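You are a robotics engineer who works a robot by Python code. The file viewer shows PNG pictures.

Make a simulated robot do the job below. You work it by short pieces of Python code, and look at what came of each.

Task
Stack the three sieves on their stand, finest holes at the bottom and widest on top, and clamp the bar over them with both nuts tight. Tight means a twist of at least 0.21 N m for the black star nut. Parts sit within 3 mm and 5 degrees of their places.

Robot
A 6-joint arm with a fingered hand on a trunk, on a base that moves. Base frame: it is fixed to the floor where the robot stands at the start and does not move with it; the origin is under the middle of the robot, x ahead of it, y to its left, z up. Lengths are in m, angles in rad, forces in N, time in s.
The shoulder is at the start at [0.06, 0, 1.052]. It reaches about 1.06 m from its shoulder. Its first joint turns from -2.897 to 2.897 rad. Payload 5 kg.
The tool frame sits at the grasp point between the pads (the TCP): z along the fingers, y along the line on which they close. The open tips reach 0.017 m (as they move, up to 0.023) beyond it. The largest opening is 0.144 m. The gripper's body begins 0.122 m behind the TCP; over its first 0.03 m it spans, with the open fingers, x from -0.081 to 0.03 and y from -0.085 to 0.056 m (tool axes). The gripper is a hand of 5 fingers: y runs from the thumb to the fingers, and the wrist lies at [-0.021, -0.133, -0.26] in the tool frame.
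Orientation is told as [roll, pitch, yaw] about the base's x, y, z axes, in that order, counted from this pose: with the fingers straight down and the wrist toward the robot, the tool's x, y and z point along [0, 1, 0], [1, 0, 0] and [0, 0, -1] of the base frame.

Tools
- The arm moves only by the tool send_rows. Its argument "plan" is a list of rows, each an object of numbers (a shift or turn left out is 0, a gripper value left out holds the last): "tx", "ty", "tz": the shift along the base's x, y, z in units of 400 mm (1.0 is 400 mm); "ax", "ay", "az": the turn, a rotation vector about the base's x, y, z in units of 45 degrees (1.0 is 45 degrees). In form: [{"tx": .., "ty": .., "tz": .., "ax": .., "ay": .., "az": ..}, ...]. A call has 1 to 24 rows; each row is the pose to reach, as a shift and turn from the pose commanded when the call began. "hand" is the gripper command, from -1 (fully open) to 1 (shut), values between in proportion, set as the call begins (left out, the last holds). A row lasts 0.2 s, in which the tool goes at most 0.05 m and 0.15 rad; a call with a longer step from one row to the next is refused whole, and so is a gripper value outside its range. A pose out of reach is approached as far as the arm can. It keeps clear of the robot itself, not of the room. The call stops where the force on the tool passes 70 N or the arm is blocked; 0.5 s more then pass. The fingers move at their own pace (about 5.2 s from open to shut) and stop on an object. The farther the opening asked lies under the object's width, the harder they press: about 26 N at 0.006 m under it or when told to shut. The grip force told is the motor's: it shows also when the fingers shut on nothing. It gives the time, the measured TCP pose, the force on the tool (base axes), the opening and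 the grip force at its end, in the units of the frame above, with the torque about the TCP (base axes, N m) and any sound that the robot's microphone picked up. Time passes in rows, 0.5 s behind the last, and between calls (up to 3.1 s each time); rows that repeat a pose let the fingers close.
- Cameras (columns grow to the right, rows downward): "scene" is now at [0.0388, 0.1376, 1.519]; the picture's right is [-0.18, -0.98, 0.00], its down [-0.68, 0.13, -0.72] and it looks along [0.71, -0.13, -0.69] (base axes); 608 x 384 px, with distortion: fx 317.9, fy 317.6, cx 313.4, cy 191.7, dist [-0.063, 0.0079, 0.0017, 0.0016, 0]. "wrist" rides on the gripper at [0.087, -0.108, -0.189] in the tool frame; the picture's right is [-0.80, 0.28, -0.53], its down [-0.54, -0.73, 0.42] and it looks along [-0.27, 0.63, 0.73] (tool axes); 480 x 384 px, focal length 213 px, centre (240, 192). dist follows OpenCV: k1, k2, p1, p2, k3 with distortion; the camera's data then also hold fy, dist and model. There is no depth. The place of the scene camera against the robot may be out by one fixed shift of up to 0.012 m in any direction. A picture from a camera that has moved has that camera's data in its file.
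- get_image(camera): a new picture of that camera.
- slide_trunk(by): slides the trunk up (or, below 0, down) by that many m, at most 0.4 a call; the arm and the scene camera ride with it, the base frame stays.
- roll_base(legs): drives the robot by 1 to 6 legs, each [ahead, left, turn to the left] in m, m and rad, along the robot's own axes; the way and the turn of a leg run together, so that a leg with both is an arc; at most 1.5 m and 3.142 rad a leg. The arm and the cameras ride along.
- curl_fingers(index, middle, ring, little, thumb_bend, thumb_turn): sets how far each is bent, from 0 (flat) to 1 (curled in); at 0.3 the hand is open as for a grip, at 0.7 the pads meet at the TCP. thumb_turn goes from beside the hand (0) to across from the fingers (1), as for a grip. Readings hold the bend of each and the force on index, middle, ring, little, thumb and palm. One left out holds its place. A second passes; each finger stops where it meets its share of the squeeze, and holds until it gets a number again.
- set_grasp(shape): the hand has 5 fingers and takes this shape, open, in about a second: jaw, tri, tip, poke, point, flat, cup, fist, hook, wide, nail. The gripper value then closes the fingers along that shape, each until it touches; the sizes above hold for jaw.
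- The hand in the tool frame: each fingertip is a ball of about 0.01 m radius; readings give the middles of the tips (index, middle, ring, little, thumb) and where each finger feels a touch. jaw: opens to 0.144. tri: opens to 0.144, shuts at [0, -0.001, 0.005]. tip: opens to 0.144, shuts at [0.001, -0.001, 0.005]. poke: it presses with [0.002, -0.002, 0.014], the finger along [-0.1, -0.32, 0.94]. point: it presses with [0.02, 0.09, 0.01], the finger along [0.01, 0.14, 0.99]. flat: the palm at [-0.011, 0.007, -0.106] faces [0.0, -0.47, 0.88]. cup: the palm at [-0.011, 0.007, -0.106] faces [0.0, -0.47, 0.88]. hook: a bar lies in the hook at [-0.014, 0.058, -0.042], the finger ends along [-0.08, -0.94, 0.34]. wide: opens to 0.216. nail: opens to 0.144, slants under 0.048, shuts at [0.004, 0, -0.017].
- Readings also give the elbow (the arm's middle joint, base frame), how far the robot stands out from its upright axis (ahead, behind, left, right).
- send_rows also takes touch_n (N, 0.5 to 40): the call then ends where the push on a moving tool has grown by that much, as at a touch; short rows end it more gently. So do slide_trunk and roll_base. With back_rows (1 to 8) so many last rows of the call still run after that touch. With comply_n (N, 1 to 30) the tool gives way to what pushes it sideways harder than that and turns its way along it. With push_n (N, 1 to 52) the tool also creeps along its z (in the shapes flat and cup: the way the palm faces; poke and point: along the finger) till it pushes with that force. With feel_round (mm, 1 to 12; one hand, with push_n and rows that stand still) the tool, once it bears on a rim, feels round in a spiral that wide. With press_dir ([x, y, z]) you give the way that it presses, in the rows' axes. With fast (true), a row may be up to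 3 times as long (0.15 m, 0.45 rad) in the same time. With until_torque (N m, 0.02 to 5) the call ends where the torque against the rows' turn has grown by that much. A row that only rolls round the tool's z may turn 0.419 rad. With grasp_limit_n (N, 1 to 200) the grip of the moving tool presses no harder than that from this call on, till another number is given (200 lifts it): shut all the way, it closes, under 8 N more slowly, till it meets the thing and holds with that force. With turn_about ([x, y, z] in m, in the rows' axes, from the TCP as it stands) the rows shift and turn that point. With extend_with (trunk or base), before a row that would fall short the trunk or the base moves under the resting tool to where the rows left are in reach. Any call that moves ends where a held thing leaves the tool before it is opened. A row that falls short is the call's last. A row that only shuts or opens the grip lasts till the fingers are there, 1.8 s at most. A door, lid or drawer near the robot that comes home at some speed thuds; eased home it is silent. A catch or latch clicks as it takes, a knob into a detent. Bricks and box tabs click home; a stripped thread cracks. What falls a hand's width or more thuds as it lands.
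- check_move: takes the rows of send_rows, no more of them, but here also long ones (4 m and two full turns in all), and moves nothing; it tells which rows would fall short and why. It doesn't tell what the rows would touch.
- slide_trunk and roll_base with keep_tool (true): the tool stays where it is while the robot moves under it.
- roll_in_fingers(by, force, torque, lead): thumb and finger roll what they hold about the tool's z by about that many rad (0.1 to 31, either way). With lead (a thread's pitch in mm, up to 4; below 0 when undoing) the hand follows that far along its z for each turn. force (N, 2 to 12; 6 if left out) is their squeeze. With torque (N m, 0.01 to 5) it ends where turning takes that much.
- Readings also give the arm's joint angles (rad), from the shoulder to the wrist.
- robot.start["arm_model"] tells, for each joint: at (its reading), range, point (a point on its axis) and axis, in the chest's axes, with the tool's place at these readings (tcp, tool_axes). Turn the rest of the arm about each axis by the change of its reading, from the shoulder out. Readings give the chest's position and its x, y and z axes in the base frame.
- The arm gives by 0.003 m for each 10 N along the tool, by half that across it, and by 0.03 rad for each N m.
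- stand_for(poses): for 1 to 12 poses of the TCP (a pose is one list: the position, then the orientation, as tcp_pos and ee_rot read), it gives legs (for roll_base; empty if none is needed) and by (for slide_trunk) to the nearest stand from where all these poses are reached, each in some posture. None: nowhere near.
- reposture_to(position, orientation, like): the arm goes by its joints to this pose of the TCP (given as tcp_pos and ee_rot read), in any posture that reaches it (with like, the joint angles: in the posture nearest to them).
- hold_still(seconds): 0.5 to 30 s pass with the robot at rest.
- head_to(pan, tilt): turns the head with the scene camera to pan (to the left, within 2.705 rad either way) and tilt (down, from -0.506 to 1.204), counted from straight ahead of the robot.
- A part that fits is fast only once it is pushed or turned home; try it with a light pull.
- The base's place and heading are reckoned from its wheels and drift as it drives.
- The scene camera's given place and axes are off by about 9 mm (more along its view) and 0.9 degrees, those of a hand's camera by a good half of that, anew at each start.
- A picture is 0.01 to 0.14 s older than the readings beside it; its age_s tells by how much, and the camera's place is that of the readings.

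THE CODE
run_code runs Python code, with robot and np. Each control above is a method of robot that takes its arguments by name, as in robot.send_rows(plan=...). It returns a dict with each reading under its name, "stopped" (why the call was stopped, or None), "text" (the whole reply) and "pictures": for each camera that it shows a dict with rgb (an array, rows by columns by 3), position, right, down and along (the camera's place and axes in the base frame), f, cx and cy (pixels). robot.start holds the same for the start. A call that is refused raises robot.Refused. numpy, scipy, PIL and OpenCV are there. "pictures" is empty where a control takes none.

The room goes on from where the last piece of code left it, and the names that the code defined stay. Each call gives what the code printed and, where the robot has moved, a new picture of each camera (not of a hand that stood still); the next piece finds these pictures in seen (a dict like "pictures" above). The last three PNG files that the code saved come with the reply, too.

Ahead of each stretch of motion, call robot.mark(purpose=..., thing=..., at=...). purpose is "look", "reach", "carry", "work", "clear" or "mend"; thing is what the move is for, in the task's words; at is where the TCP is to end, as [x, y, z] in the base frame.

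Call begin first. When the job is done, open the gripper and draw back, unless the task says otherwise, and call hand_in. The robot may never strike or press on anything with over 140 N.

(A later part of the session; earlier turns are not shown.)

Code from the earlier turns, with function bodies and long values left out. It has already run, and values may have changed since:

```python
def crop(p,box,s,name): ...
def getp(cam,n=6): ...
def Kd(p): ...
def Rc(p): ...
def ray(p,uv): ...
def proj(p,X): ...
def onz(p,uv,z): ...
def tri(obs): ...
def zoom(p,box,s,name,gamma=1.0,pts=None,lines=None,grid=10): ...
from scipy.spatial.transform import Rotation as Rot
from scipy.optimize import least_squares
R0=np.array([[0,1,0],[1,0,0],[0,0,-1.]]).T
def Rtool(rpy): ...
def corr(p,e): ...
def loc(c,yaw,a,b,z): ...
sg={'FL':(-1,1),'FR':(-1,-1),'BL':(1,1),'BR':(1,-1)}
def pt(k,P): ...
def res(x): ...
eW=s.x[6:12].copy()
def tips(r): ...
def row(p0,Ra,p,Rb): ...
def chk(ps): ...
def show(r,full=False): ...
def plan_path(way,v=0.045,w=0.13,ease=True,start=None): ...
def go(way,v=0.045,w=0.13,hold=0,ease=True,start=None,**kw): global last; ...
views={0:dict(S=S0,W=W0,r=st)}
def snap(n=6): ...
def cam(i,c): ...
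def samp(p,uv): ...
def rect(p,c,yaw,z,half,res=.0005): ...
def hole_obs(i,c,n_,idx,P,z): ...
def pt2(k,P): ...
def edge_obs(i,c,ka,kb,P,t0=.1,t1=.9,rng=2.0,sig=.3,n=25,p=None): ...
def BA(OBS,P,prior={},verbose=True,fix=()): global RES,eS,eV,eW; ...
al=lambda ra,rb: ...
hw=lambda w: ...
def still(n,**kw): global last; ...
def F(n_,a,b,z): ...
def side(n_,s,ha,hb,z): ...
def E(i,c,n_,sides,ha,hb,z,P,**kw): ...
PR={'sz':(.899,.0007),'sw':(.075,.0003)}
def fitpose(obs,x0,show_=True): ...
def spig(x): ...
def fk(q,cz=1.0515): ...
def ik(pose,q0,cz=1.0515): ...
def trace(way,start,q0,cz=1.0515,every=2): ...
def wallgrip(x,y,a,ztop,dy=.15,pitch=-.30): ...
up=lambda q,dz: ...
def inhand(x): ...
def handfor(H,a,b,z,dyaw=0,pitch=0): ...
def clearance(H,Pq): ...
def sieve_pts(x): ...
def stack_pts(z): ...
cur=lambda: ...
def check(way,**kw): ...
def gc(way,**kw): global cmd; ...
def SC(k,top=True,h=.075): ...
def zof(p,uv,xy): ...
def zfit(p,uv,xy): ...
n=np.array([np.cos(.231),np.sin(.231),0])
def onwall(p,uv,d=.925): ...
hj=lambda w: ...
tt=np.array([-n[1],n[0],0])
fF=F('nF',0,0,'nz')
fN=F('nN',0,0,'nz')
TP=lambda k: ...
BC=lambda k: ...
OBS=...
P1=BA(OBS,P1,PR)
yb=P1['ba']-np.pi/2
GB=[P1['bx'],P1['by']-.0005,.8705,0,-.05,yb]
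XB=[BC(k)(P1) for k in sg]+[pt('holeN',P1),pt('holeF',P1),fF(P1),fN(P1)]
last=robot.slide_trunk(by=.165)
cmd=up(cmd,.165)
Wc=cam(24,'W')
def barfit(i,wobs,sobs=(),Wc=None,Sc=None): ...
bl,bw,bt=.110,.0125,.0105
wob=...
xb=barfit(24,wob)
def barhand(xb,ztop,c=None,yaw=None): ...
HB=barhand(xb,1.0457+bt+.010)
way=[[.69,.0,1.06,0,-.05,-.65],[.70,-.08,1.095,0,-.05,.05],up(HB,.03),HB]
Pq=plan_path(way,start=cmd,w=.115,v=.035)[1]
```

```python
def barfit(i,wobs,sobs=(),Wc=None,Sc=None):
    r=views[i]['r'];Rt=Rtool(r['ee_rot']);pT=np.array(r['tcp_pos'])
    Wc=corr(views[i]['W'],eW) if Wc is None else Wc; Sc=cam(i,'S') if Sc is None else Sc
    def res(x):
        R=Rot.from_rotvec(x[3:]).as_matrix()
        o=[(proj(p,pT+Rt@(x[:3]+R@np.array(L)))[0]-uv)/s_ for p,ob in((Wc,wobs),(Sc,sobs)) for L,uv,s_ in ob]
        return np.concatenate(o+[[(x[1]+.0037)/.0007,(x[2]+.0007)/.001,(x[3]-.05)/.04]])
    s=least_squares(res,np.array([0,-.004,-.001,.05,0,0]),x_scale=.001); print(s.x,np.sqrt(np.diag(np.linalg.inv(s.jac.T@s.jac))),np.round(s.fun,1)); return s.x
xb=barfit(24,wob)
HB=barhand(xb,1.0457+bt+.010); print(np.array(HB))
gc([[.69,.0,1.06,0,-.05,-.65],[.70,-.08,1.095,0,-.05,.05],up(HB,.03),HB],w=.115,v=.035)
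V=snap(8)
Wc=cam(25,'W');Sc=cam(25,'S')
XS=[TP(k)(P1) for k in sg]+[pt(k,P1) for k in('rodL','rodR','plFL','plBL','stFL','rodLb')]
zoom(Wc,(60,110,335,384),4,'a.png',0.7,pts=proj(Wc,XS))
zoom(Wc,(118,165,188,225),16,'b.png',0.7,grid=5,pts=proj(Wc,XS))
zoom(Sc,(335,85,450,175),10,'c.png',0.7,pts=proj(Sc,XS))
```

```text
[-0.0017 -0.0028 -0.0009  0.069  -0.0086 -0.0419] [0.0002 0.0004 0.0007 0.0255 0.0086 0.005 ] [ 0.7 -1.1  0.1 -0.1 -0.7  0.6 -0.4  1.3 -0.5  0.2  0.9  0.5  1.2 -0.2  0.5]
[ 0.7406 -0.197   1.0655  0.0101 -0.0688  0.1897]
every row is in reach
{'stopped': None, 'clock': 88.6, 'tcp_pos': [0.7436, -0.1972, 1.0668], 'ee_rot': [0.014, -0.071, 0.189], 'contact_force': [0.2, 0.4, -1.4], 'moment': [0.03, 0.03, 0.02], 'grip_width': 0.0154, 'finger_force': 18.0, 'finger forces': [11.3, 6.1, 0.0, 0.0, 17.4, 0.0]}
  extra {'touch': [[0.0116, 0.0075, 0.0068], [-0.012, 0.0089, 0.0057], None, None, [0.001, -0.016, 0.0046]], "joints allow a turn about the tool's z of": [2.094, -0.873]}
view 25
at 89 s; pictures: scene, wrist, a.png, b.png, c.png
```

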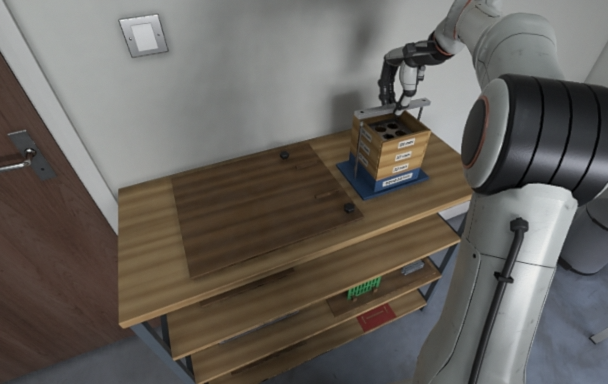

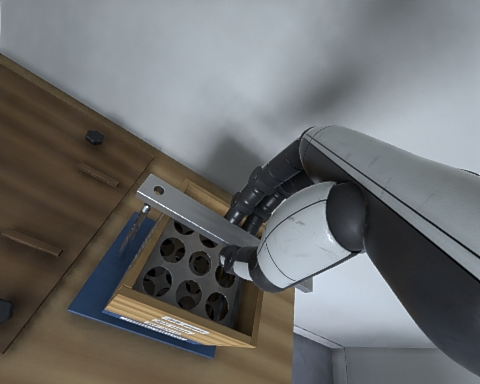

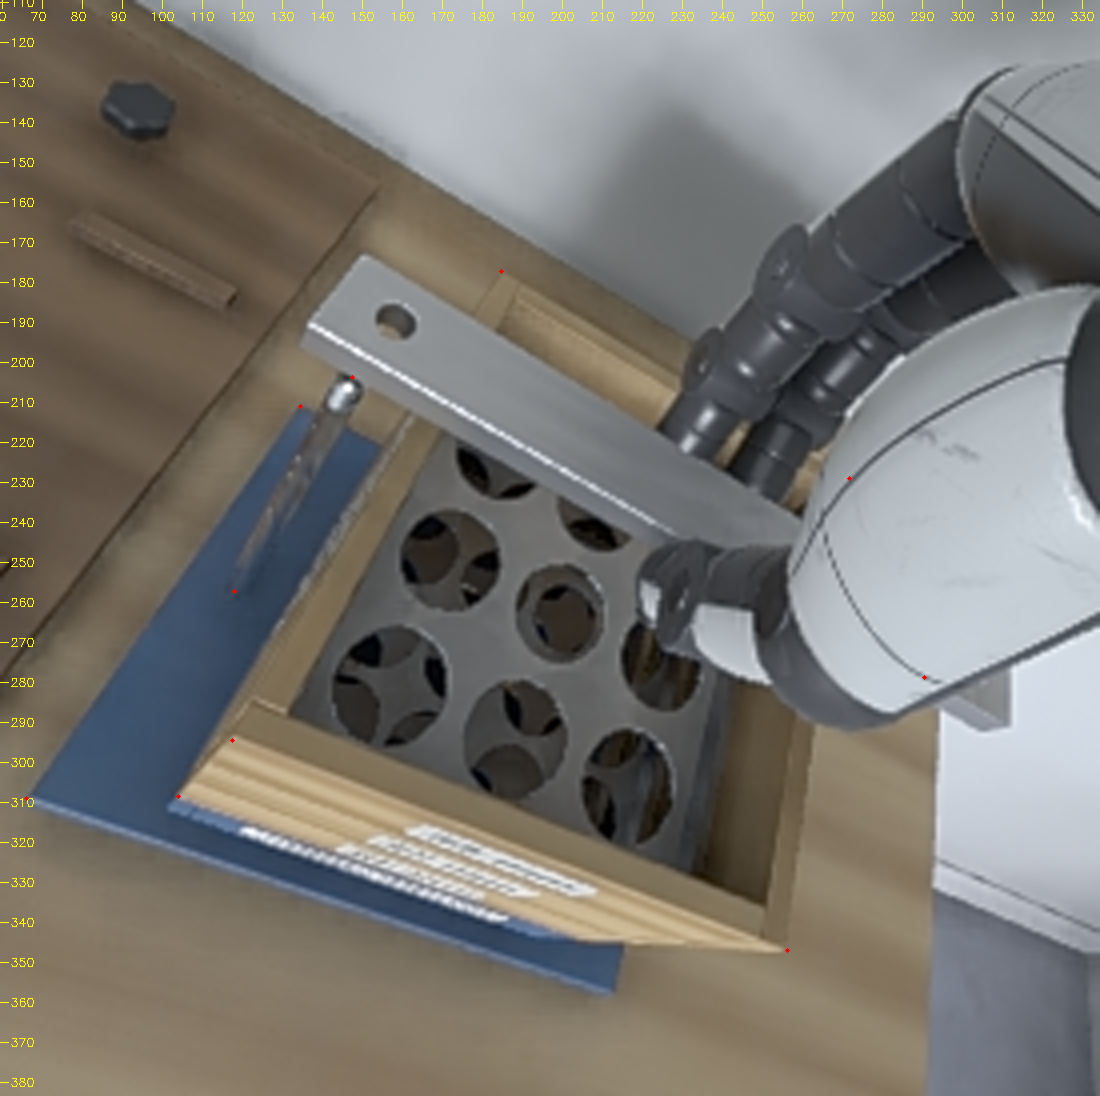

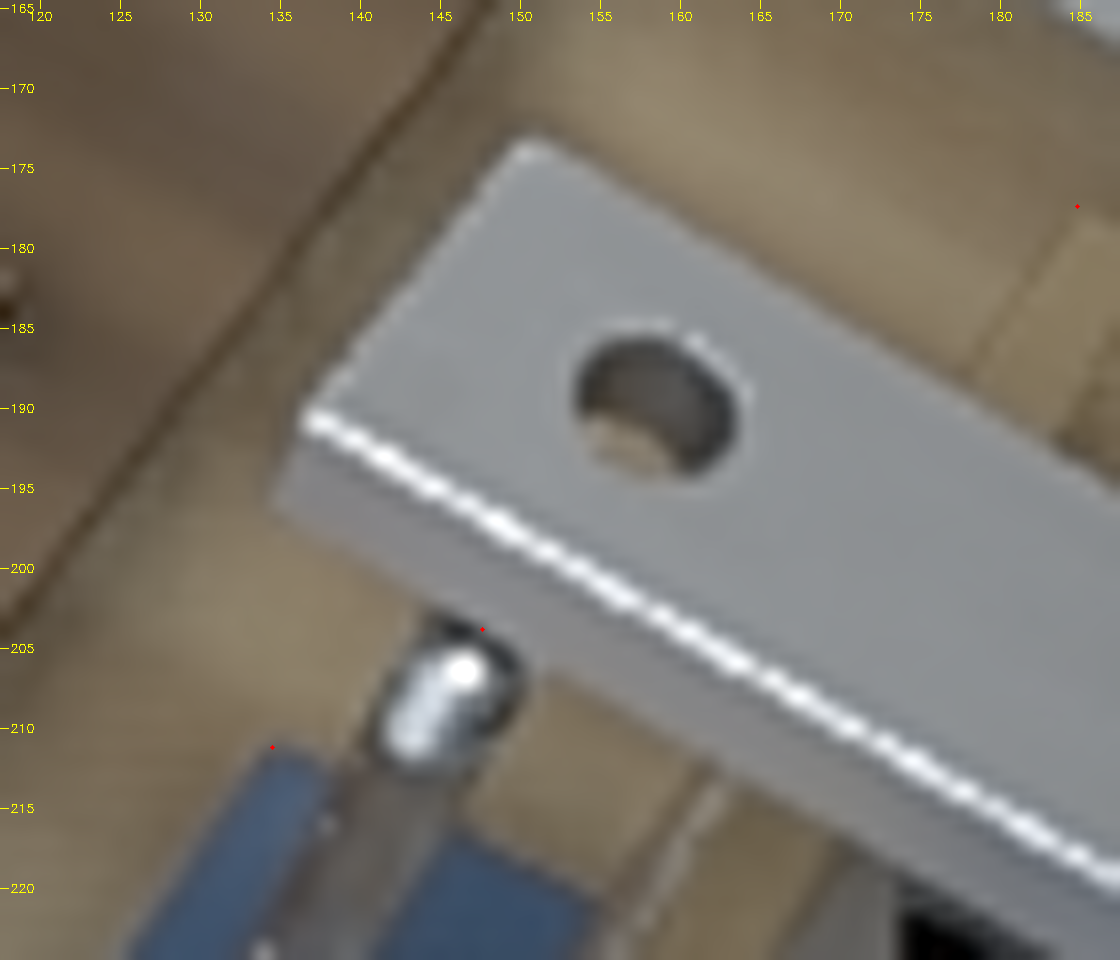

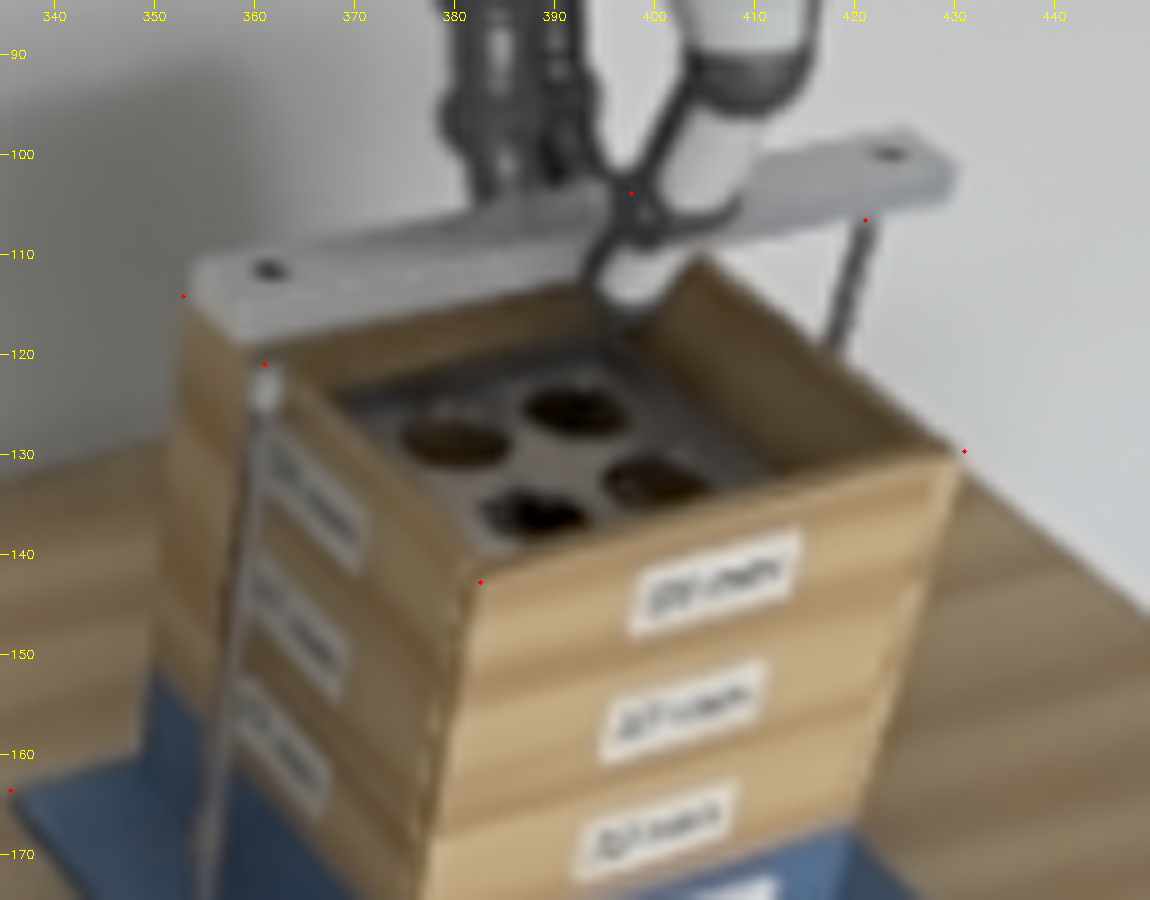

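```python
zoom(Wc,(280,260,330,305),16,'c.png',0.9,grid=5)
def HBf(L,tag='q'):
    def f(P): return np.array([P[tag+'x'],P[tag+'y'],P[tag+'z']])+Rtool([P[tag+'r'],P[tag+'p'],P[tag+'a']])@np.array(L)
    f.nm=(tag,L); return f
P1.update(qx=.741,qy=-.199,qz=1.067,qr=0,qp=0,qa=.232)
O25=[(25,'W',TP('FL'),(117.3,294),.5),(25,'W',TP('FR'),(256,347.3),.5),(25,'W',TP('BL'),(185.3,177.7),.6),(25,'W','plFL',(66.7,308.7),.6),(25,'W','plBL',(134.5,210.8),.5),(25,'W','plFR',(213.5,357.5),.6),(25,'W',fF,(94.2,135.8),.6),(25,'W',F('st',0,'rod','rodz-.002'),(146.4,205.9),.5),
(25,'S','rodL',(361.3,121.3),.4),(25,'S','rodR',(421.2,106.6),.4),(25,'S',TP('FL'),(382.5,142.5),.5),(25,'S',TP('FR'),(431.2,130),.5),(25,'S','plBL',(335.6,163.8),.5)]
OB=[(25,'W',HBf(L),uv,s_) for L,uv,s_ in [((.095,0,0),(158.4,189.9),.3),((bl,bw,0),(150.3,172.6),.35),((bl,-bw,0),(136.1,190.8),.35),((bl,-bw,bt),(134.1,196.2),.6),((-bl,-bw,0),(312,290.7),.4),((-bl,-bw,bt),(304.5,291.7),.8)]]
OB+=[(25,'S',HBf((.095,0,0)),(361.5,111.6),.25),(25,'S',HBf((-.095,0,0)),(423.5,99.9),.25)]
OBS+=O25
P1=BA(OBS+OB,P1,dict(PR,qp=(0,.04)))
def rel(Xp,rod): d=Xp-pt(rod,P1); return np.round([d@n,d@tt,d[2]],4)
print('L',rel(HBf((.095,0,bt))(P1),'rodL'),'R',rel(HBf((-.095,0,bt))(P1),'rodR'),eV[(25,'W')],eV[(25,'S')])
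print([np.round(e,1) for o,e in RES if o[0]==25])
```

```text
eS [-0.0062  0.0054  0.0115  0.0032  0.0026  0.0021] 
eW [0.0007 0.0034 0.0004 0.0014 0.0032 0.0007] [0.0008 0.0008 0.0008 0.0013 0.0011 0.0012] 0.5936540897572443
stx 0.7380±0.0007 | sty -0.1992±0.0007 | sta 0.2325±0.0022 | stw 0.0746±0.0002 | stz 0.8966±0.0010 | plx 0.0837±0.0003 | ply 0.1145±0.0003 | plz 0.8519±0.0011 | rod 0.0949±0.0002 | rodz 1.0456±0.0009 | s1x 0.7275±0.0007 | s1y 0.1143±0.0008 | s1a 0.3033±0.0022 | s2x 0.5662±0.0007 | s2y 0.2712±0.0009 | s2a 0.2951±0.0026 | s3x 0.7385±0.0008 | s3y 0.2874±0.0009 | s3a 0.2740±0.0024 | sw 0.0748±0.0001 | sz 0.8984±0.0008 | szb 0.8576±0.0009 | bx 0.7354±0.0006 | by 0.0011±0.0008 | ba 0.2424±0.0023 | bz 0.8715±0.0009 | hp 0.1220±0.0003 | hz 0.8521±0.0008 | s4x 0.7249±0.0008 | s4y -0.2199±0.0008 | s4a 0.3083±0.0049 | s4z 0.9437±0.0015 | swi 0.0671±0.0002 | stwi 0.0670±0.0003 | bl 0.1101±0.0003 | bw 0.0124±0.0001 | nFx 0.8517±0.0007 | nFy 0.0848±0.0009 | nFa -0.0000±0.0010 | nNx 0.5921±0.0007 | nNy -0.0547±0.0009 | nNa -0.0000±0.0010 | nz 0.8685±0.0012 | top 1.0219±0.0009 | tpx 0.7365±0.0007 | tpy -0.1990±0.0008 | tpa 0.2274±0.0031 | qx 0.7418±0.0008 | qy -0.2005±0.0008 | qz 1.0667±0.0011 | qr 0.0196±0.0073 | qp 0.0015±0.0254 | qa 0.2110±0.0054
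L [ 0.0055 -0.0019  0.0124] R [ 0.0014 -0.002   0.0087] [ 0.0003 -0.0001 -0.0004 -0.0004 -0.0002  0.0003] [-0.      0.      0.0001 -0.     -0.0002 -0.0002]
[array([-0.2, -0.3]), array([0., 0.]), array([0.1, 0.2]), array([ 0. , -0.3]), array([ 0.1, -0.2]), array([0.2, 0.2]), array([-0.4, -0. ]), array([0.2, 0.2]), array([-0.2, -0.1]), array([-0.3, -0.2]), array([-0.3,  0.3]), array([-0.1,  0.4]), array([-0.5,  0.3]), array([ 0.1, -0.1]), array([ 0.5, -0.9]), array([0.1, 0. ]), array([ 0.2, -0.2]), array([-0.1, -0.1]), array([-0.7,  0.1]), array([-0.,  0.]), array([0.6, 0.4])]
at 89 s; pictures: c.png
```

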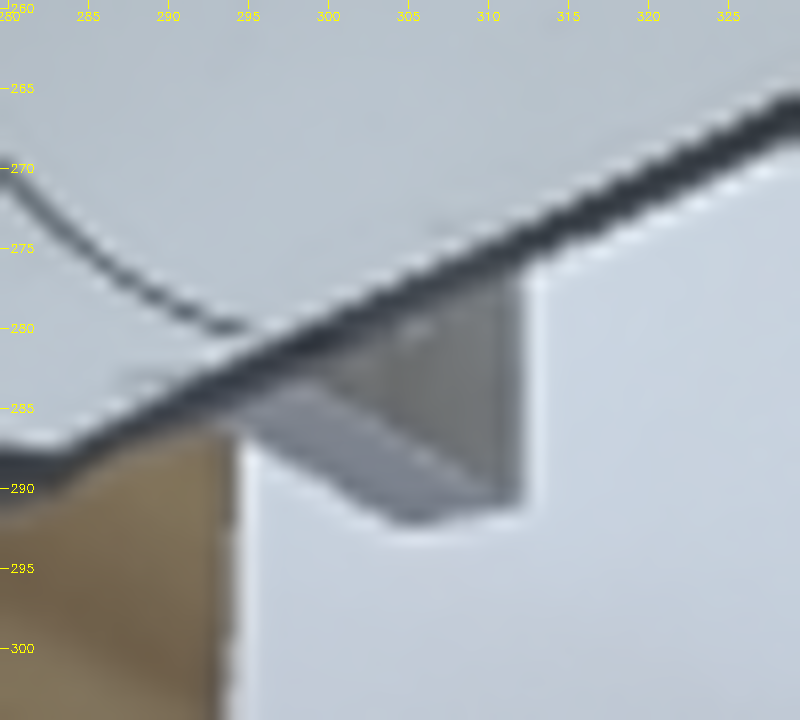

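```python
def bar_in_hand(tag,i):
    r=views[i]['r'];Rt=Rtool(r['ee_rot']);pT=np.array(r['tcp_pos'])
    return np.r_[Rt.T@(HBf((0,0,0),tag)(P1)-pT),Rot.from_matrix(Rt.T@Rtool([P1[tag+'r'],P1[tag+'p'],P1[tag+'a']])).as_rotvec()]
xb=bar_in_hand('q',25);print(xb)
want=np.array(barhand(xb,P1['rodz']+bt+.003)); d=want-cur(); print(want,d)
gc([list(np.array(cmd)+d)],v=.006)
print(np.array(cur())-want)
V=snap(8)
Wc=cam(26,'W');Sc=cam(26,'S')
LL=[(.095,0,0),(-.095,0,0),(bl,bw,0),(bl,-bw,0),(-bl,-bw,0)]
def barpts(xb,LL): return [np.array(last['tcp_pos'])+Rtool(last['ee_rot'])@(xb[:3]+Rot.from_rotvec(xb[3:]).apply(L)) for L in LL]
zoom(Wc,(60,110,335,384),4,'a.png',0.7,pts=proj(Wc,XS+barpts(xb,LL)))
zoom(Wc,(118,165,188,225),16,'b.png',0.7,grid=5,pts=proj(Wc,XS+barpts(xb,LL)))
zoom(Sc,(345,90,440,150),13,'c.png',0.9,pts=proj(Sc,XS+barpts(xb,LL)))
```

```text
[-0.0029 -0.0024 -0.0001  0.0729  0.0064 -0.0207]
[ 0.7397 -0.1959  1.0592 -0.0056 -0.0729  0.212 ] [-0.0039  0.0013 -0.0076 -0.0196 -0.0019  0.023 ]
every row is in reach
{'stopped': None, 'clock': 89.5, 'tcp_pos': [0.7389, -0.1967, 1.0575], 'ee_rot': [-0.009, -0.071, 0.214], 'contact_force': [0.4, -0.5, -1.2], 'moment': [0.0, 0.0, 0.0], 'grip_width': 0.0154, 'finger_force': 17.6, 'finger forces': [11.4, 6.2, 0.1, 0.1, 17.6, 0.0]}
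  extra {'touch': [[0.0119, 0.0084, 0.0058], [-0.012, 0.0083, 0.006], None, None, [0.0017, -0.0162, 0.0043]], "joints allow a turn about the tool's z of": [2.094, -0.873]}
[-0.0008 -0.0008 -0.0017 -0.0034  0.0019  0.002 ]
view 26
at 90 s; pictures: scene, wrist, a.png, b.png, c.png
```

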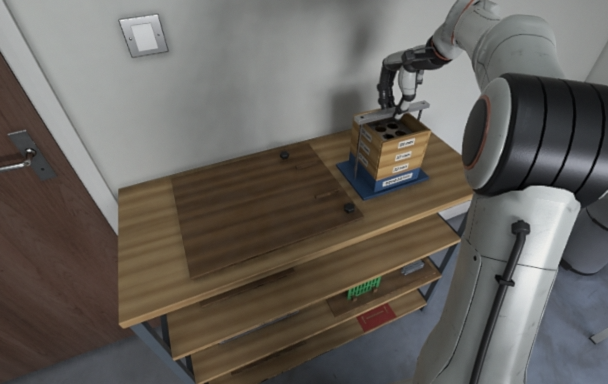

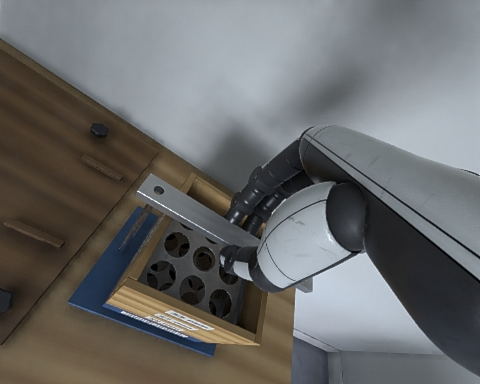

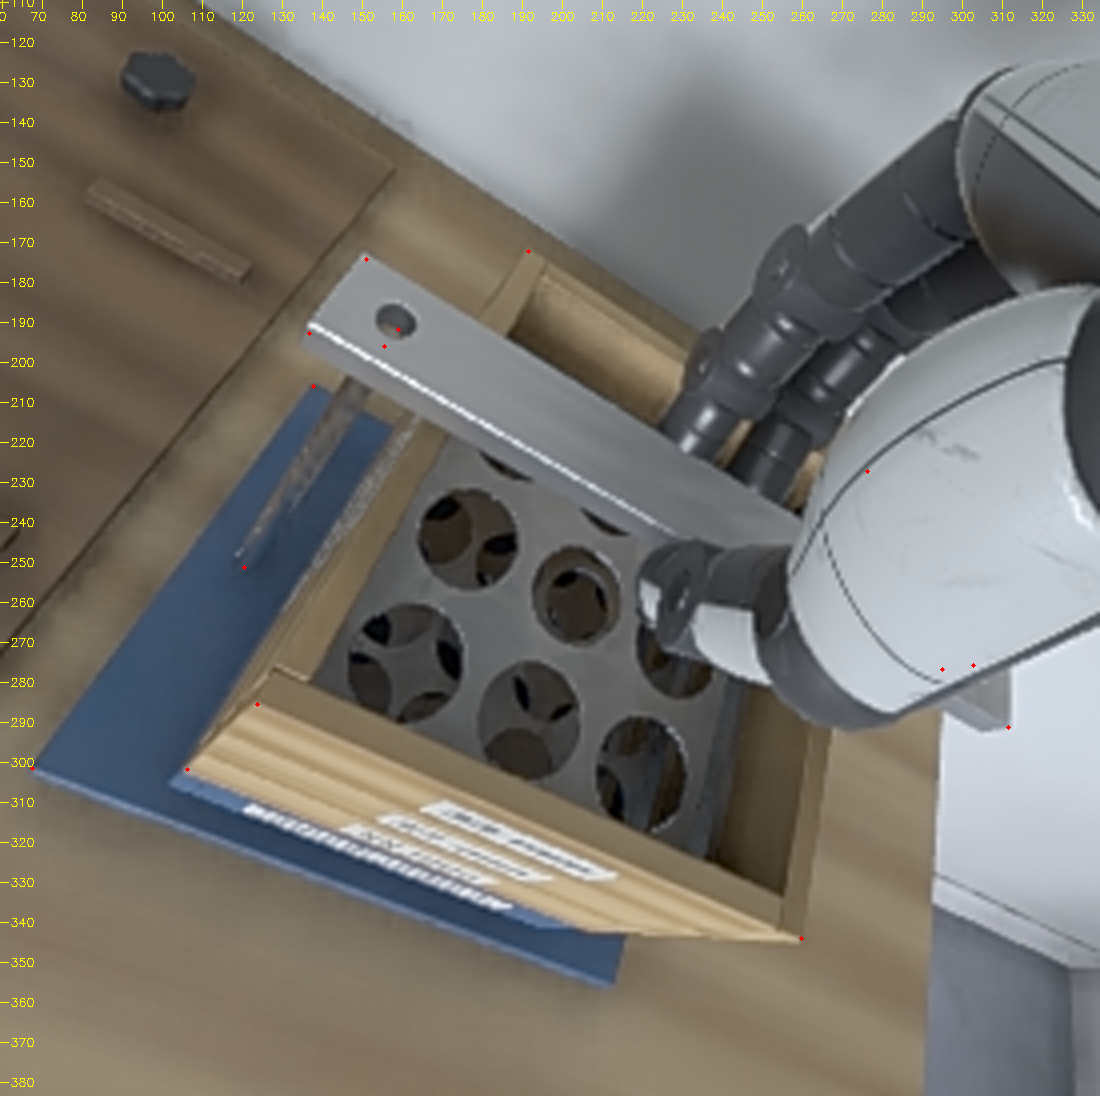

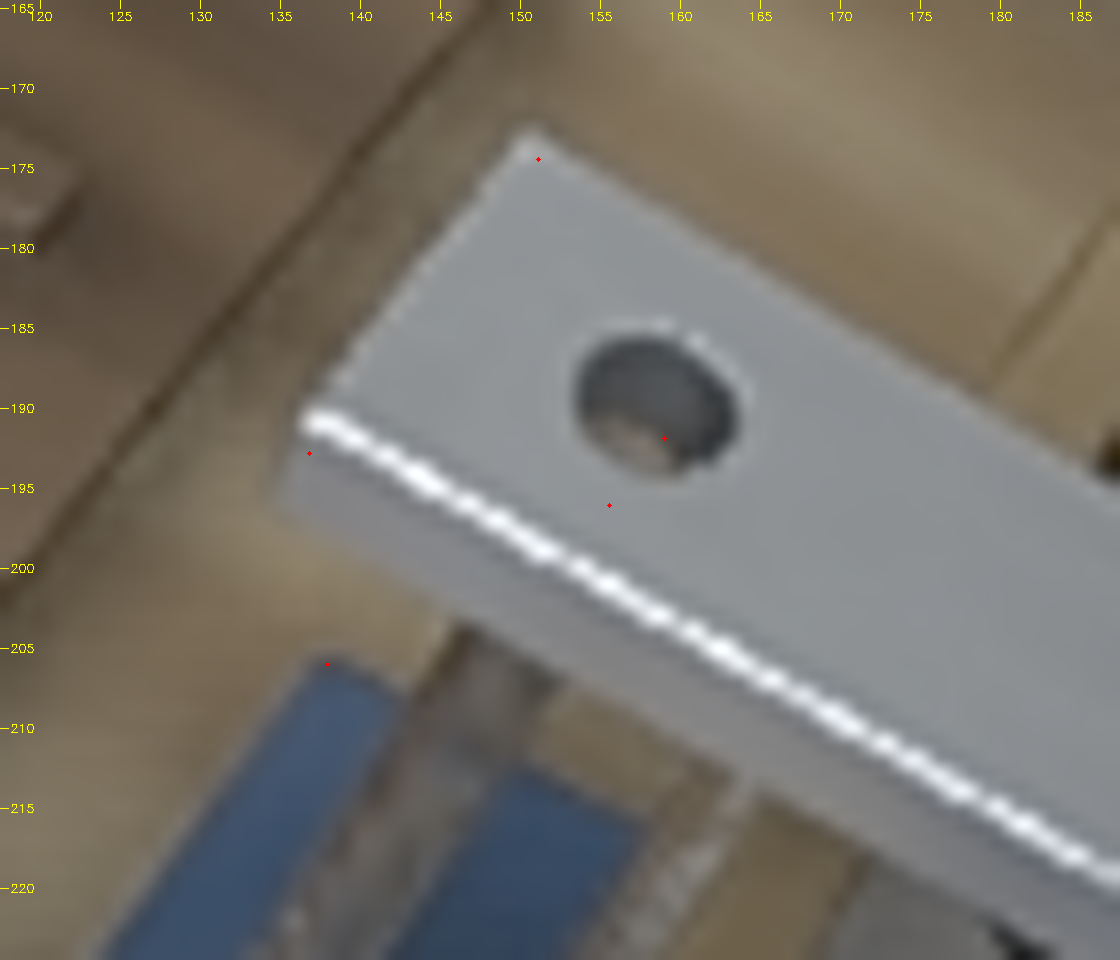

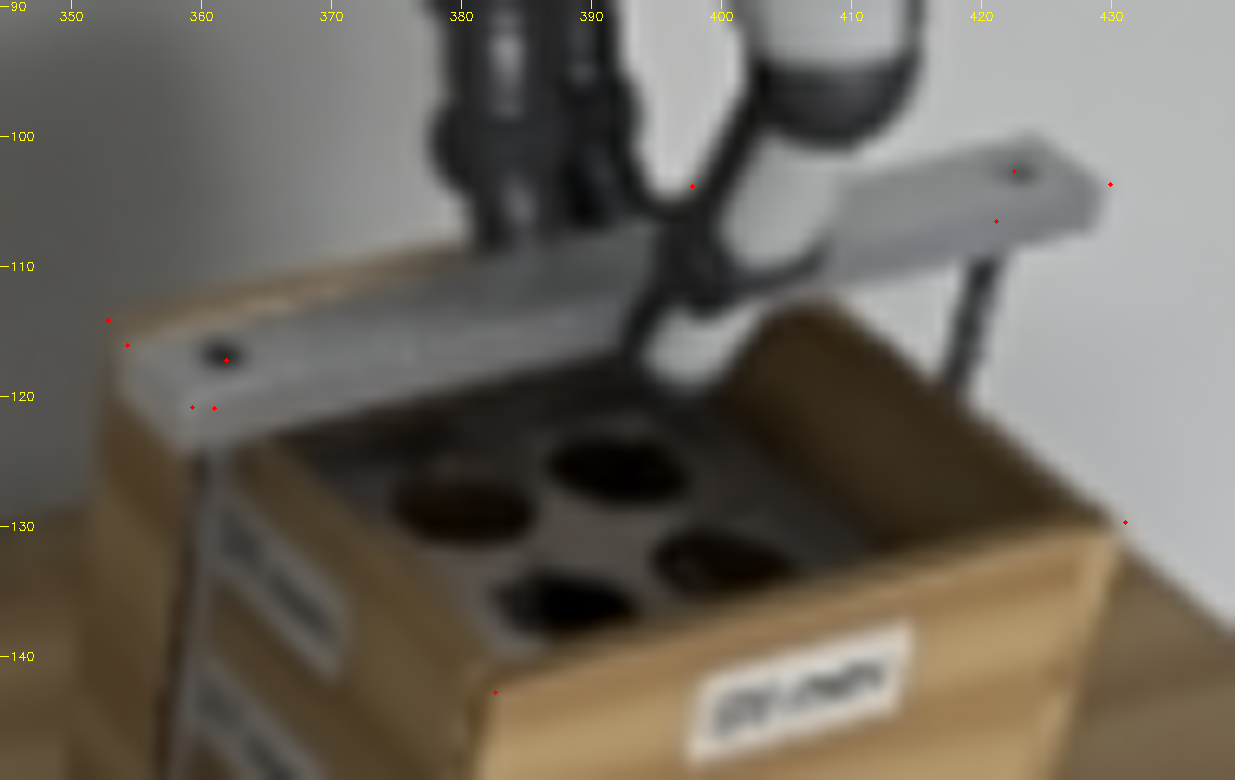

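```python
Ts=[];Rs_=[]
for i,v in views.items():
    p=v['W'];r=v['r'];Ts.append(Rc(p)@(np.array(r['tcp_pos'])-p['position']));Rs_.append(Rc(p)@Rtool(r['ee_rot']))
Tct=np.mean(Ts,0);Rct=Rot.from_matrix(np.array(Rs_)).mean().as_matrix();print(Tct,np.std(Ts,0),np.std([Rot.from_matrix(Rct.T@R).as_rotvec() for R in Rs_],0))
def toolpose(p): return np.array(p['position'])+Rc(p).T@Tct,Rot.from_matrix(Rc(p).T@Rct).as_matrix()
def fine(p=None):
    p=robot.get_image(camera='wrist')['pictures']['wrist'] if p is None else p
    a,R=toolpose(p); return np.r_[a,Rot.from_matrix(R@R0.T).as_euler('xyz')]
a25,R25=toolpose(views[25]['W']);a26,R26=toolpose(views[26]['W'])
mv=lambda X_:a26+R26@R25.T@(X_-a25)
print('L',rel(mv(HBf((.095,0,bt))(P1)),'rodL'),'R',rel(mv(HBf((-.095,0,bt))(P1)),'rodR'),fine(),np.array(cmd))
```

```text
[-0.0005  0.049   0.2285] [0.0011 0.0009 0.0008] [0.0013 0.0013 0.001 ]
L [-0.001   0.0007  0.0034] R [-0.0009  0.0006  0.0036] [ 0.7389 -0.1961  1.0588 -0.007  -0.0694  0.2138] [ 0.7367 -0.1957  1.0579 -0.0095 -0.0707  0.2127]
at 90 s; pictures: none, as the robot has not moved
```

```python
q=np.array(cmd);q[:3]+=n*.0008-tt*.0005
gc([up(q,-.003),up(q,-.006),up(q,-.031)],v=.004,touch_n=5)
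print(fine())
V=snap(8)
Wc=cam(27,'W');Sc=cam(27,'S')
zoom(Wc,(60,110,335,384),4,'a.png',0.7,pts=proj(Wc,XS))
zoom(Sc,(345,90,440,150),13,'c.png',0.9,pts=proj(Sc,XS))
```

```text
every row is in reach
{'stopped': "stopped in row 10: the force on the tool changed by as much as was asked; the commanded pose now lies on the row's line, as far along as the tool got", 'clock': 92.0, 'tcp_pos': [0.7404, -0.1959, 1.0329], 'ee_rot': [-0.009, -0.067, 0.213], 'contact_force': [1.0, -0.1, 0.2], 'moment': [0.0, 0.05, -0.02], 'grip_width': 0.0151, 'finger_force': 18.3, 'finger forces': [11.7, 6.5, 0.0, 0.0, 17.9, 0.0]}
  extra {'touch': [[0.0119, 0.0076, 0.0051], [-0.0131, 0.0082, 0.0059], None, None, [0.0001, -0.0148, 0.0048]], "joints allow a turn about the tool's z of": [2.269, -0.873], 'stopped in row 10': "the force on the tool changed by as much as was asked; the commanded pose now lies on the row's line, as far along as the tool got"}
[ 0.7397 -0.1963  1.0332 -0.0071 -0.0663  0.2131]
view 27
at 92 s; pictures: scene, wrist, a.png, c.png
```

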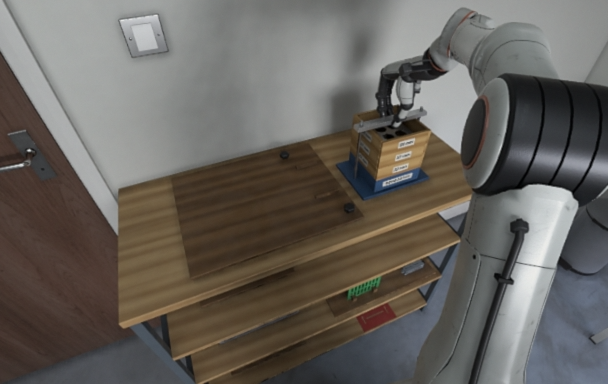

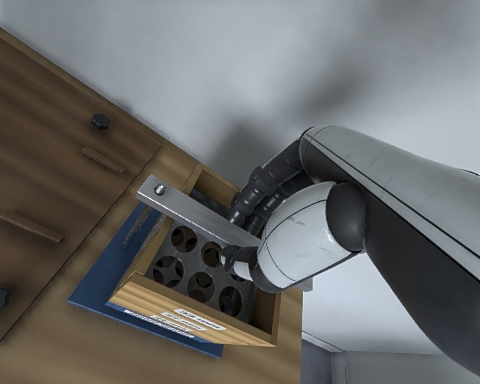

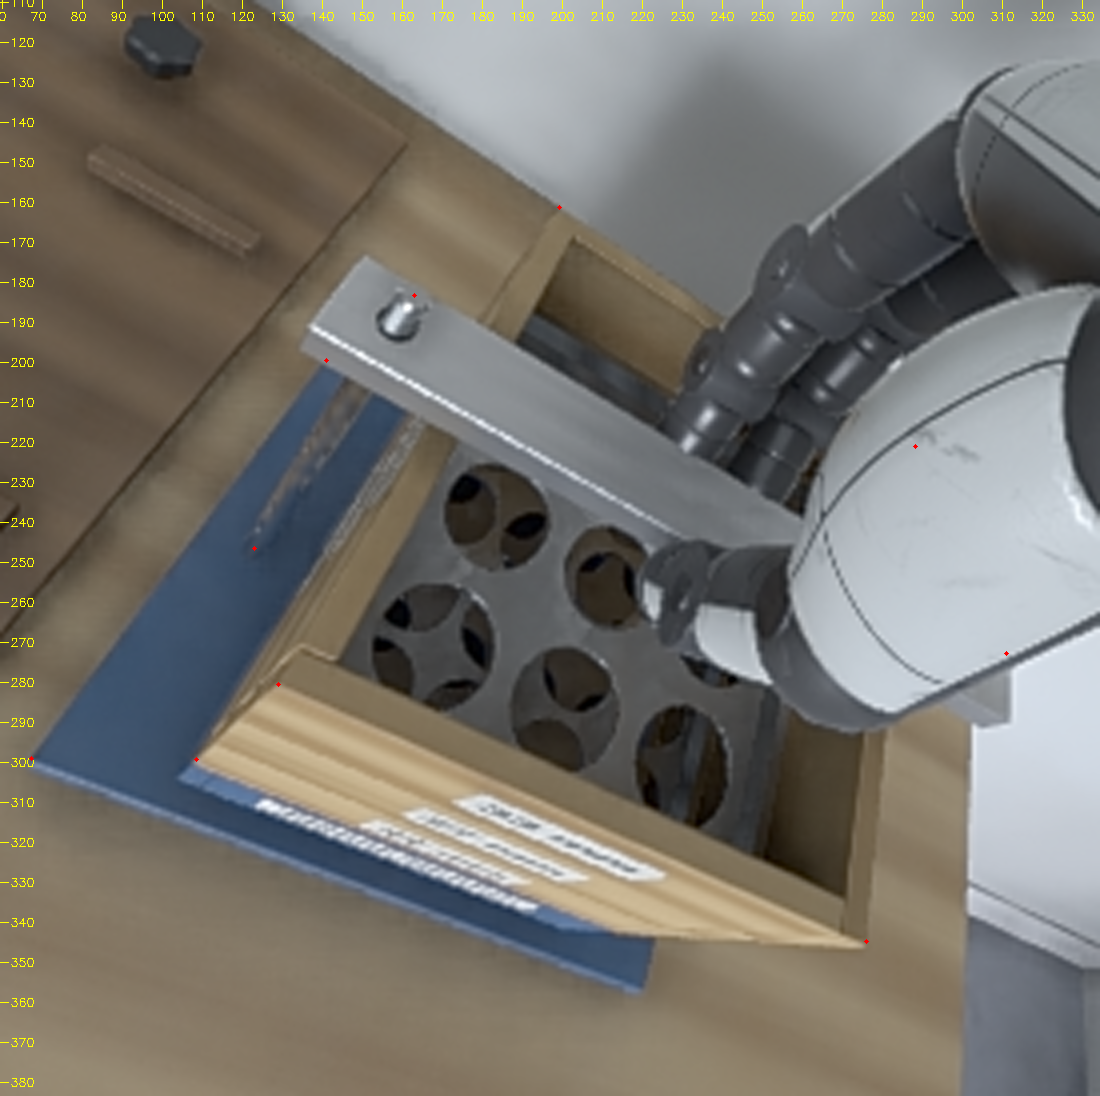

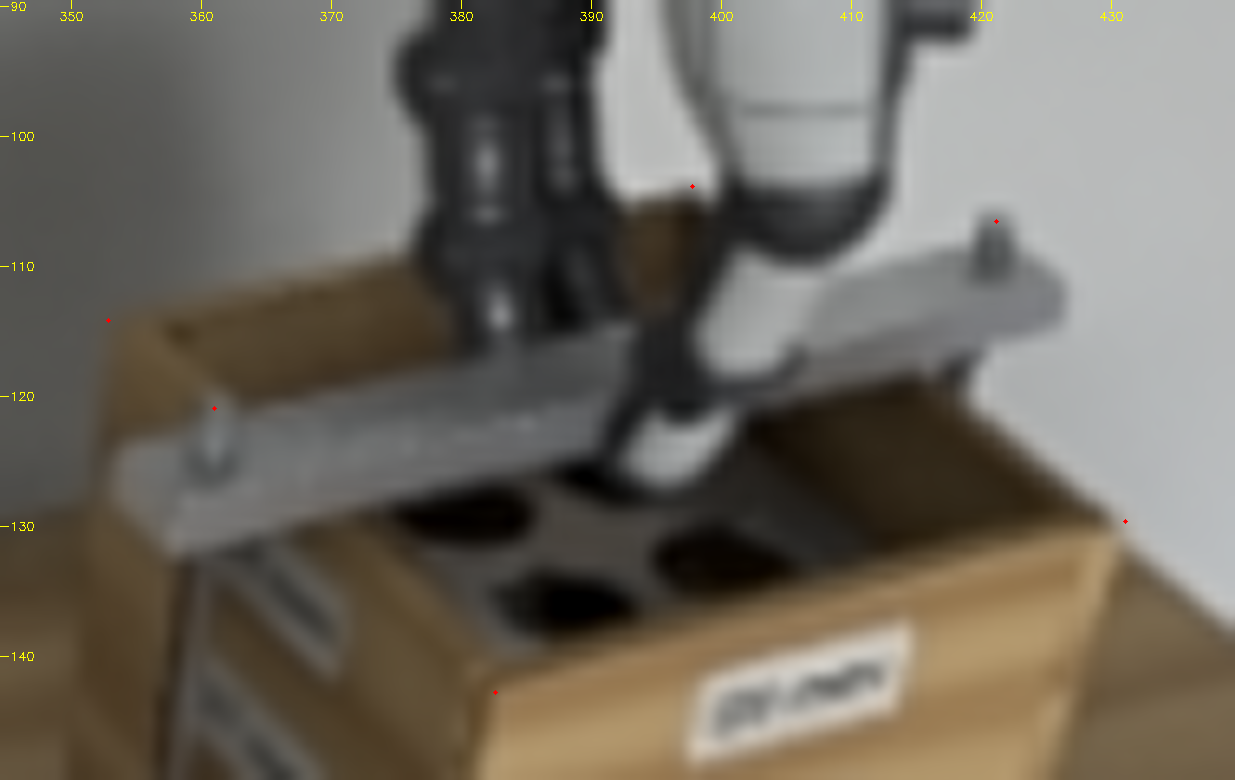

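```python
robot.mark(purpose='clear',thing='bar',at=[.66,-.12,1.085])
still(3,hand=hj(.044))
cmd=list(fine())
gc([up(cmd,.055),[.66,-.12,1.085,0,-.04,.21]],v=.035)
V=snap(8)
GN=[P1['nNx'],P1['nNy'],.869,0,-.04,.21]
robot.mark(purpose='reach',thing='first black star nut',at=GN[:3])
last=robot.set_grasp(shape='tip'); show(last,True)
gc([[GN[0]-.01,GN[1]+.012,1.07,0,-.04,.21],[GN[0]-.003,GN[1]+.004,.98,0,-.04,.21],up(GN,.035)],v=.017,hand=hj(.044)); show(last,True)
V=snap(8)
Wc=cam(29,'W')
zoom(Wc,(160,170,300,310),8,'a.png',0.6,pts=proj(Wc,[fN(P1)]))
```

```text
{'stopped': None, 'clock': 93.8, 'tcp_pos': [0.7388, -0.1963, 1.0322], 'ee_rot': [-0.009, -0.067, 0.213], 'contact_force': [-0.8, -0.2, 0.9], 'moment': [0.01, 0.0, -0.02], 'grip_width': 0.0445, 'finger_force': 0.0, 'finger forces': [0.0, 0.0, 0.1, 0.1, 0.0, 0.0], 'bend': [0.58, 0.58, 0.95, 0.96, 0.58, 1.0], 'fingertips': [[0.0112, 0.0321, 0.005], [-0.0119, 0.032, 0.0047], [-0.0351, -0.0099, -0.0788], [-0.0521, -0.0113, -0.088], [-0.0011, -0.0343, 0.0046]], 'joint angles': [0.433, 0.414, 0.0, 1.351, 0.283, 0.986, -1.166], 'chest position': [0.0013, -0.0003, 1.017]}
  extra {'mean force': [0.14, 0.05, 0.23], "joints allow a turn about the tool's z of": [2.269, -0.873]}
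every row is in reach
{'stopped': None, 'clock': 95.4, 'tcp_pos': [0.6612, -0.1178, 1.0845], 'ee_rot': [-0.001, -0.045, 0.212], 'contact_force': [-0.1, 0.3, 1.0], 'moment': [0.01, 0.05, 0.01], 'grip_width': 0.0445, 'finger_force': 0.1, 'finger forces': [0.0, 0.1, 0.0, 0.1, 0.0, 0.1]}
  extra {"joints allow a turn about the tool's z of": [2.443, -1.396]}
view 28
{'stopped': None, 'clock': 96.3, 'tcp_pos': [0.6614, -0.1179, 1.0842], 'ee_rot': [0.001, -0.043, 0.216], 'contact_force': [0.5, 0.6, -0.1], 'moment': [0.02, 0.02, 0.01], 'grip_width': 0.1328, 'finger_force': 0.0, 'finger forces': [0.1, 0.0, 0.1, 0.0, 0.0, 0.0], 'bend': [0.32, 0.92, 0.95, 0.96, 0.34, 0.98], 'fingertips': [[0.0001, 0.0772, 0.0052], [-0.012, -0.0047, -0.0639], [-0.0351, -0.0099, -0.0788], [-0.0521, -0.0113, -0.088], [-0.0007, -0.0804, 0.0024]], 'joint angles': [0.351, 0.122, 0.0, 1.6, 0.195, 1.012, -1.038], 'chest position': [0.0009, 0.0, 1.017]}
every row is in reach
{'stopped': None, 'clock': 100.2, 'tcp_pos': [0.5935, -0.0541, 0.9034], 'ee_rot': [0.001, -0.042, 0.215], 'contact_force': [0.6, 0.3, 0.6], 'moment': [0.02, 0.0, 0.03], 'grip_width': 0.0454, 'finger_force': 0.0, 'finger forces': [0.0, 0.0, 0.0, 0.0, 0.0, 0.0]}
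  extra {"joints allow a turn about the tool's z of": [0.0, -1.745]}
{'stopped': None, 'clock': 100.2, 'tcp_pos': [0.5935, -0.0541, 0.9034], 'ee_rot': [0.001, -0.042, 0.215], 'contact_force': [0.6, 0.3, 0.6], 'moment': [0.02, 0.0, 0.03], 'grip_width': 0.0454, 'finger_force': 0.0, 'finger forces': [0.0, 0.0, 0.0, 0.0, 0.0, 0.0], 'bend': [0.57, 0.93, 0.95, 0.96, 0.58, 1.0], 'fingertips': [[0.0005, 0.0318, 0.0057], [-0.0131, -0.0059, -0.0665], [-0.0341, -0.0104, -0.0788], [-0.0525, -0.0105, -0.0869], [-0.0002, -0.0327, 0.0043]], 'joint angles': [0.26, 0.044, 0.0, 2.157, 0.663, 0.492, -1.243], 'chest position': [0.0011, 0.0003, 1.0166]}
  extra {"joints allow a turn about the tool's z of": [0.0, -1.745]}
view 29
at 100 s; pictures: scene, wrist, a.png
```

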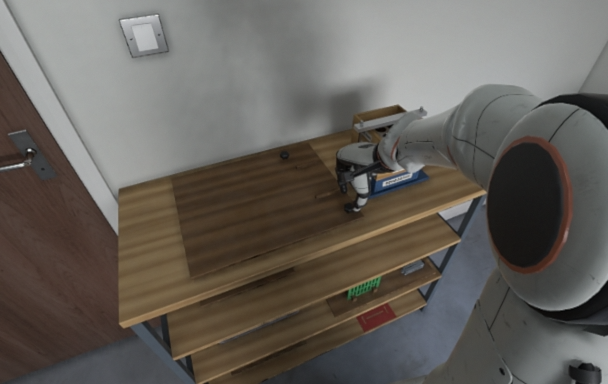

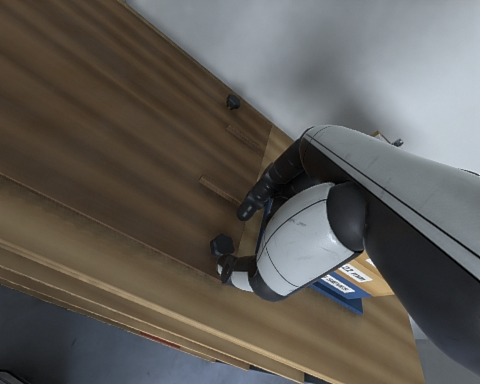

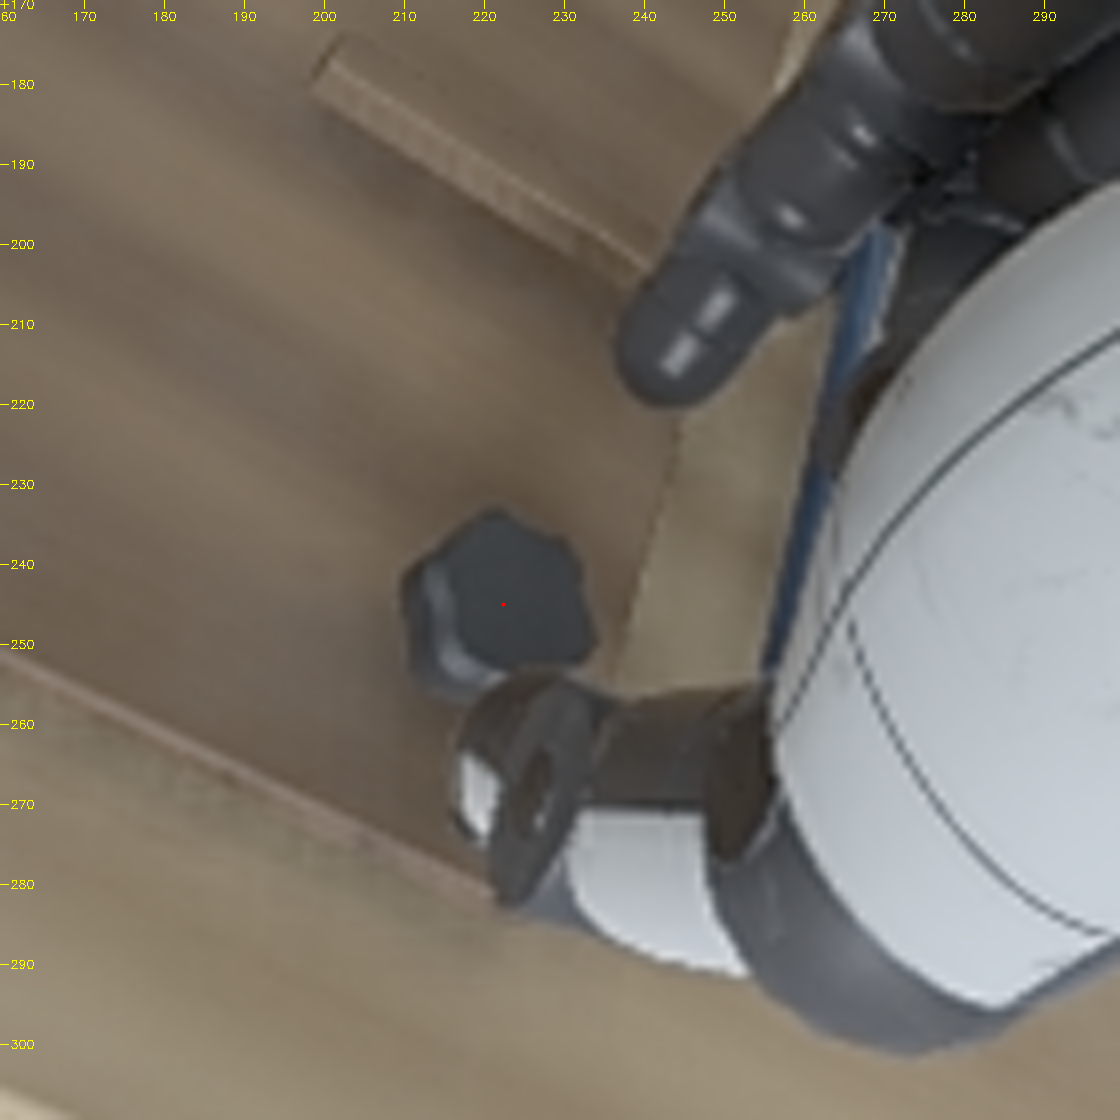

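```python
def nutlines(c,R,a0):
    th=np.linspace(0,2*np.pi,49);r=.0142-.0008*np.cos(6*(th-a0));out=[]
    for rr,z in((r,-.001),(r,-.010),(0*r+.008,-.0195)): out.append(c+np.stack([rr*np.cos(th),rr*np.sin(th),0*th+z],1)@R.T)
    return out
def segs(p,curves): 
    o=[]
    for c in curves: uv=proj(p,c);o+=list(zip(uv[:-1],uv[1:]))
    return o
zoom(Wc,(200,220,250,270),16,'b.png',0.6,lines=segs(Wc,nutlines(fN(P1)+[0,0,.0005],np.eye(3),.21)),grid=5)
e=fine()-np.array(cmd);print(e)
GN=[P1['nNx']-e[0]*.5,P1['nNy']-e[1]*.5,.869,0,-.02,.21]
gc([GN],v=.016,hand=hj(.040));print(fine())
still(5,hand=1,grasp_limit_n=9)
V=snap(8)
Wc=cam(30,'W')
zoom(Wc,(205,205,275,275),14,'a.png',0.6,lines=segs(Wc,nutlines(fN(P1)+[0,0,.0005],np.eye(3),.21)),grid=5)
```

```text
[ 0.0013  0.0006 -0.0013  0.0022 -0.0017  0.0049]
every row is in reach
{'stopped': None, 'clock': 101.4, 'tcp_pos': [0.5931, -0.0528, 0.8684], 'ee_rot': [0.001, -0.024, 0.215], 'contact_force': [-0.1, 0.3, -0.8], 'moment': [0.03, 0.01, 0.04], 'grip_width': 0.0385, 'finger_force': 0.2, 'finger forces': [0.0, 0.0, 0.0, 0.0, 0.0, 0.0]}
  extra {"joints allow a turn about the tool's z of": [0.0, -1.745]}
[ 0.5917 -0.0538  0.8686  0.0021 -0.0264  0.2151]
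{'stopped': None, 'clock': 103.5, 'tcp_pos': [0.593, -0.0523, 0.8683], 'ee_rot': [0.002, -0.028, 0.214], 'contact_force': [0.0, -0.2, 0.0], 'moment': [0.0, 0.0, 0.03], 'grip_width': 0.0271, 'finger_force': 9.3, 'finger forces': [7.9, 0.0, 0.0, 0.0, 7.8, 0.0], 'bend': [0.64, 1.0, 1.0, 1.0, 0.62, 1.0], 'fingertips': [[0.0013, 0.0208, 0.0051], [-0.012, -0.0044, -0.083], [-0.0348, -0.0077, -0.0921], [-0.0519, -0.0082, -0.0999], [-0.0013, -0.025, 0.0042]], 'joint angles': [0.257, 0.103, 0.0, 2.18, 0.787, 0.431, -1.351], 'chest position': [0.0011, 0.0003, 1.0166]}
  extra {'mean force': [-0.07, 0.09, 0.13], 'touch': [[0.0005, 0.0135, 0.0049], None, None, None, [-0.0014, -0.0161, 0.0042]], "joints allow a turn about the tool's z of": [0.0, -1.745]}
view 30
at 103 s; pictures: scene, wrist, b.png, a.png
```

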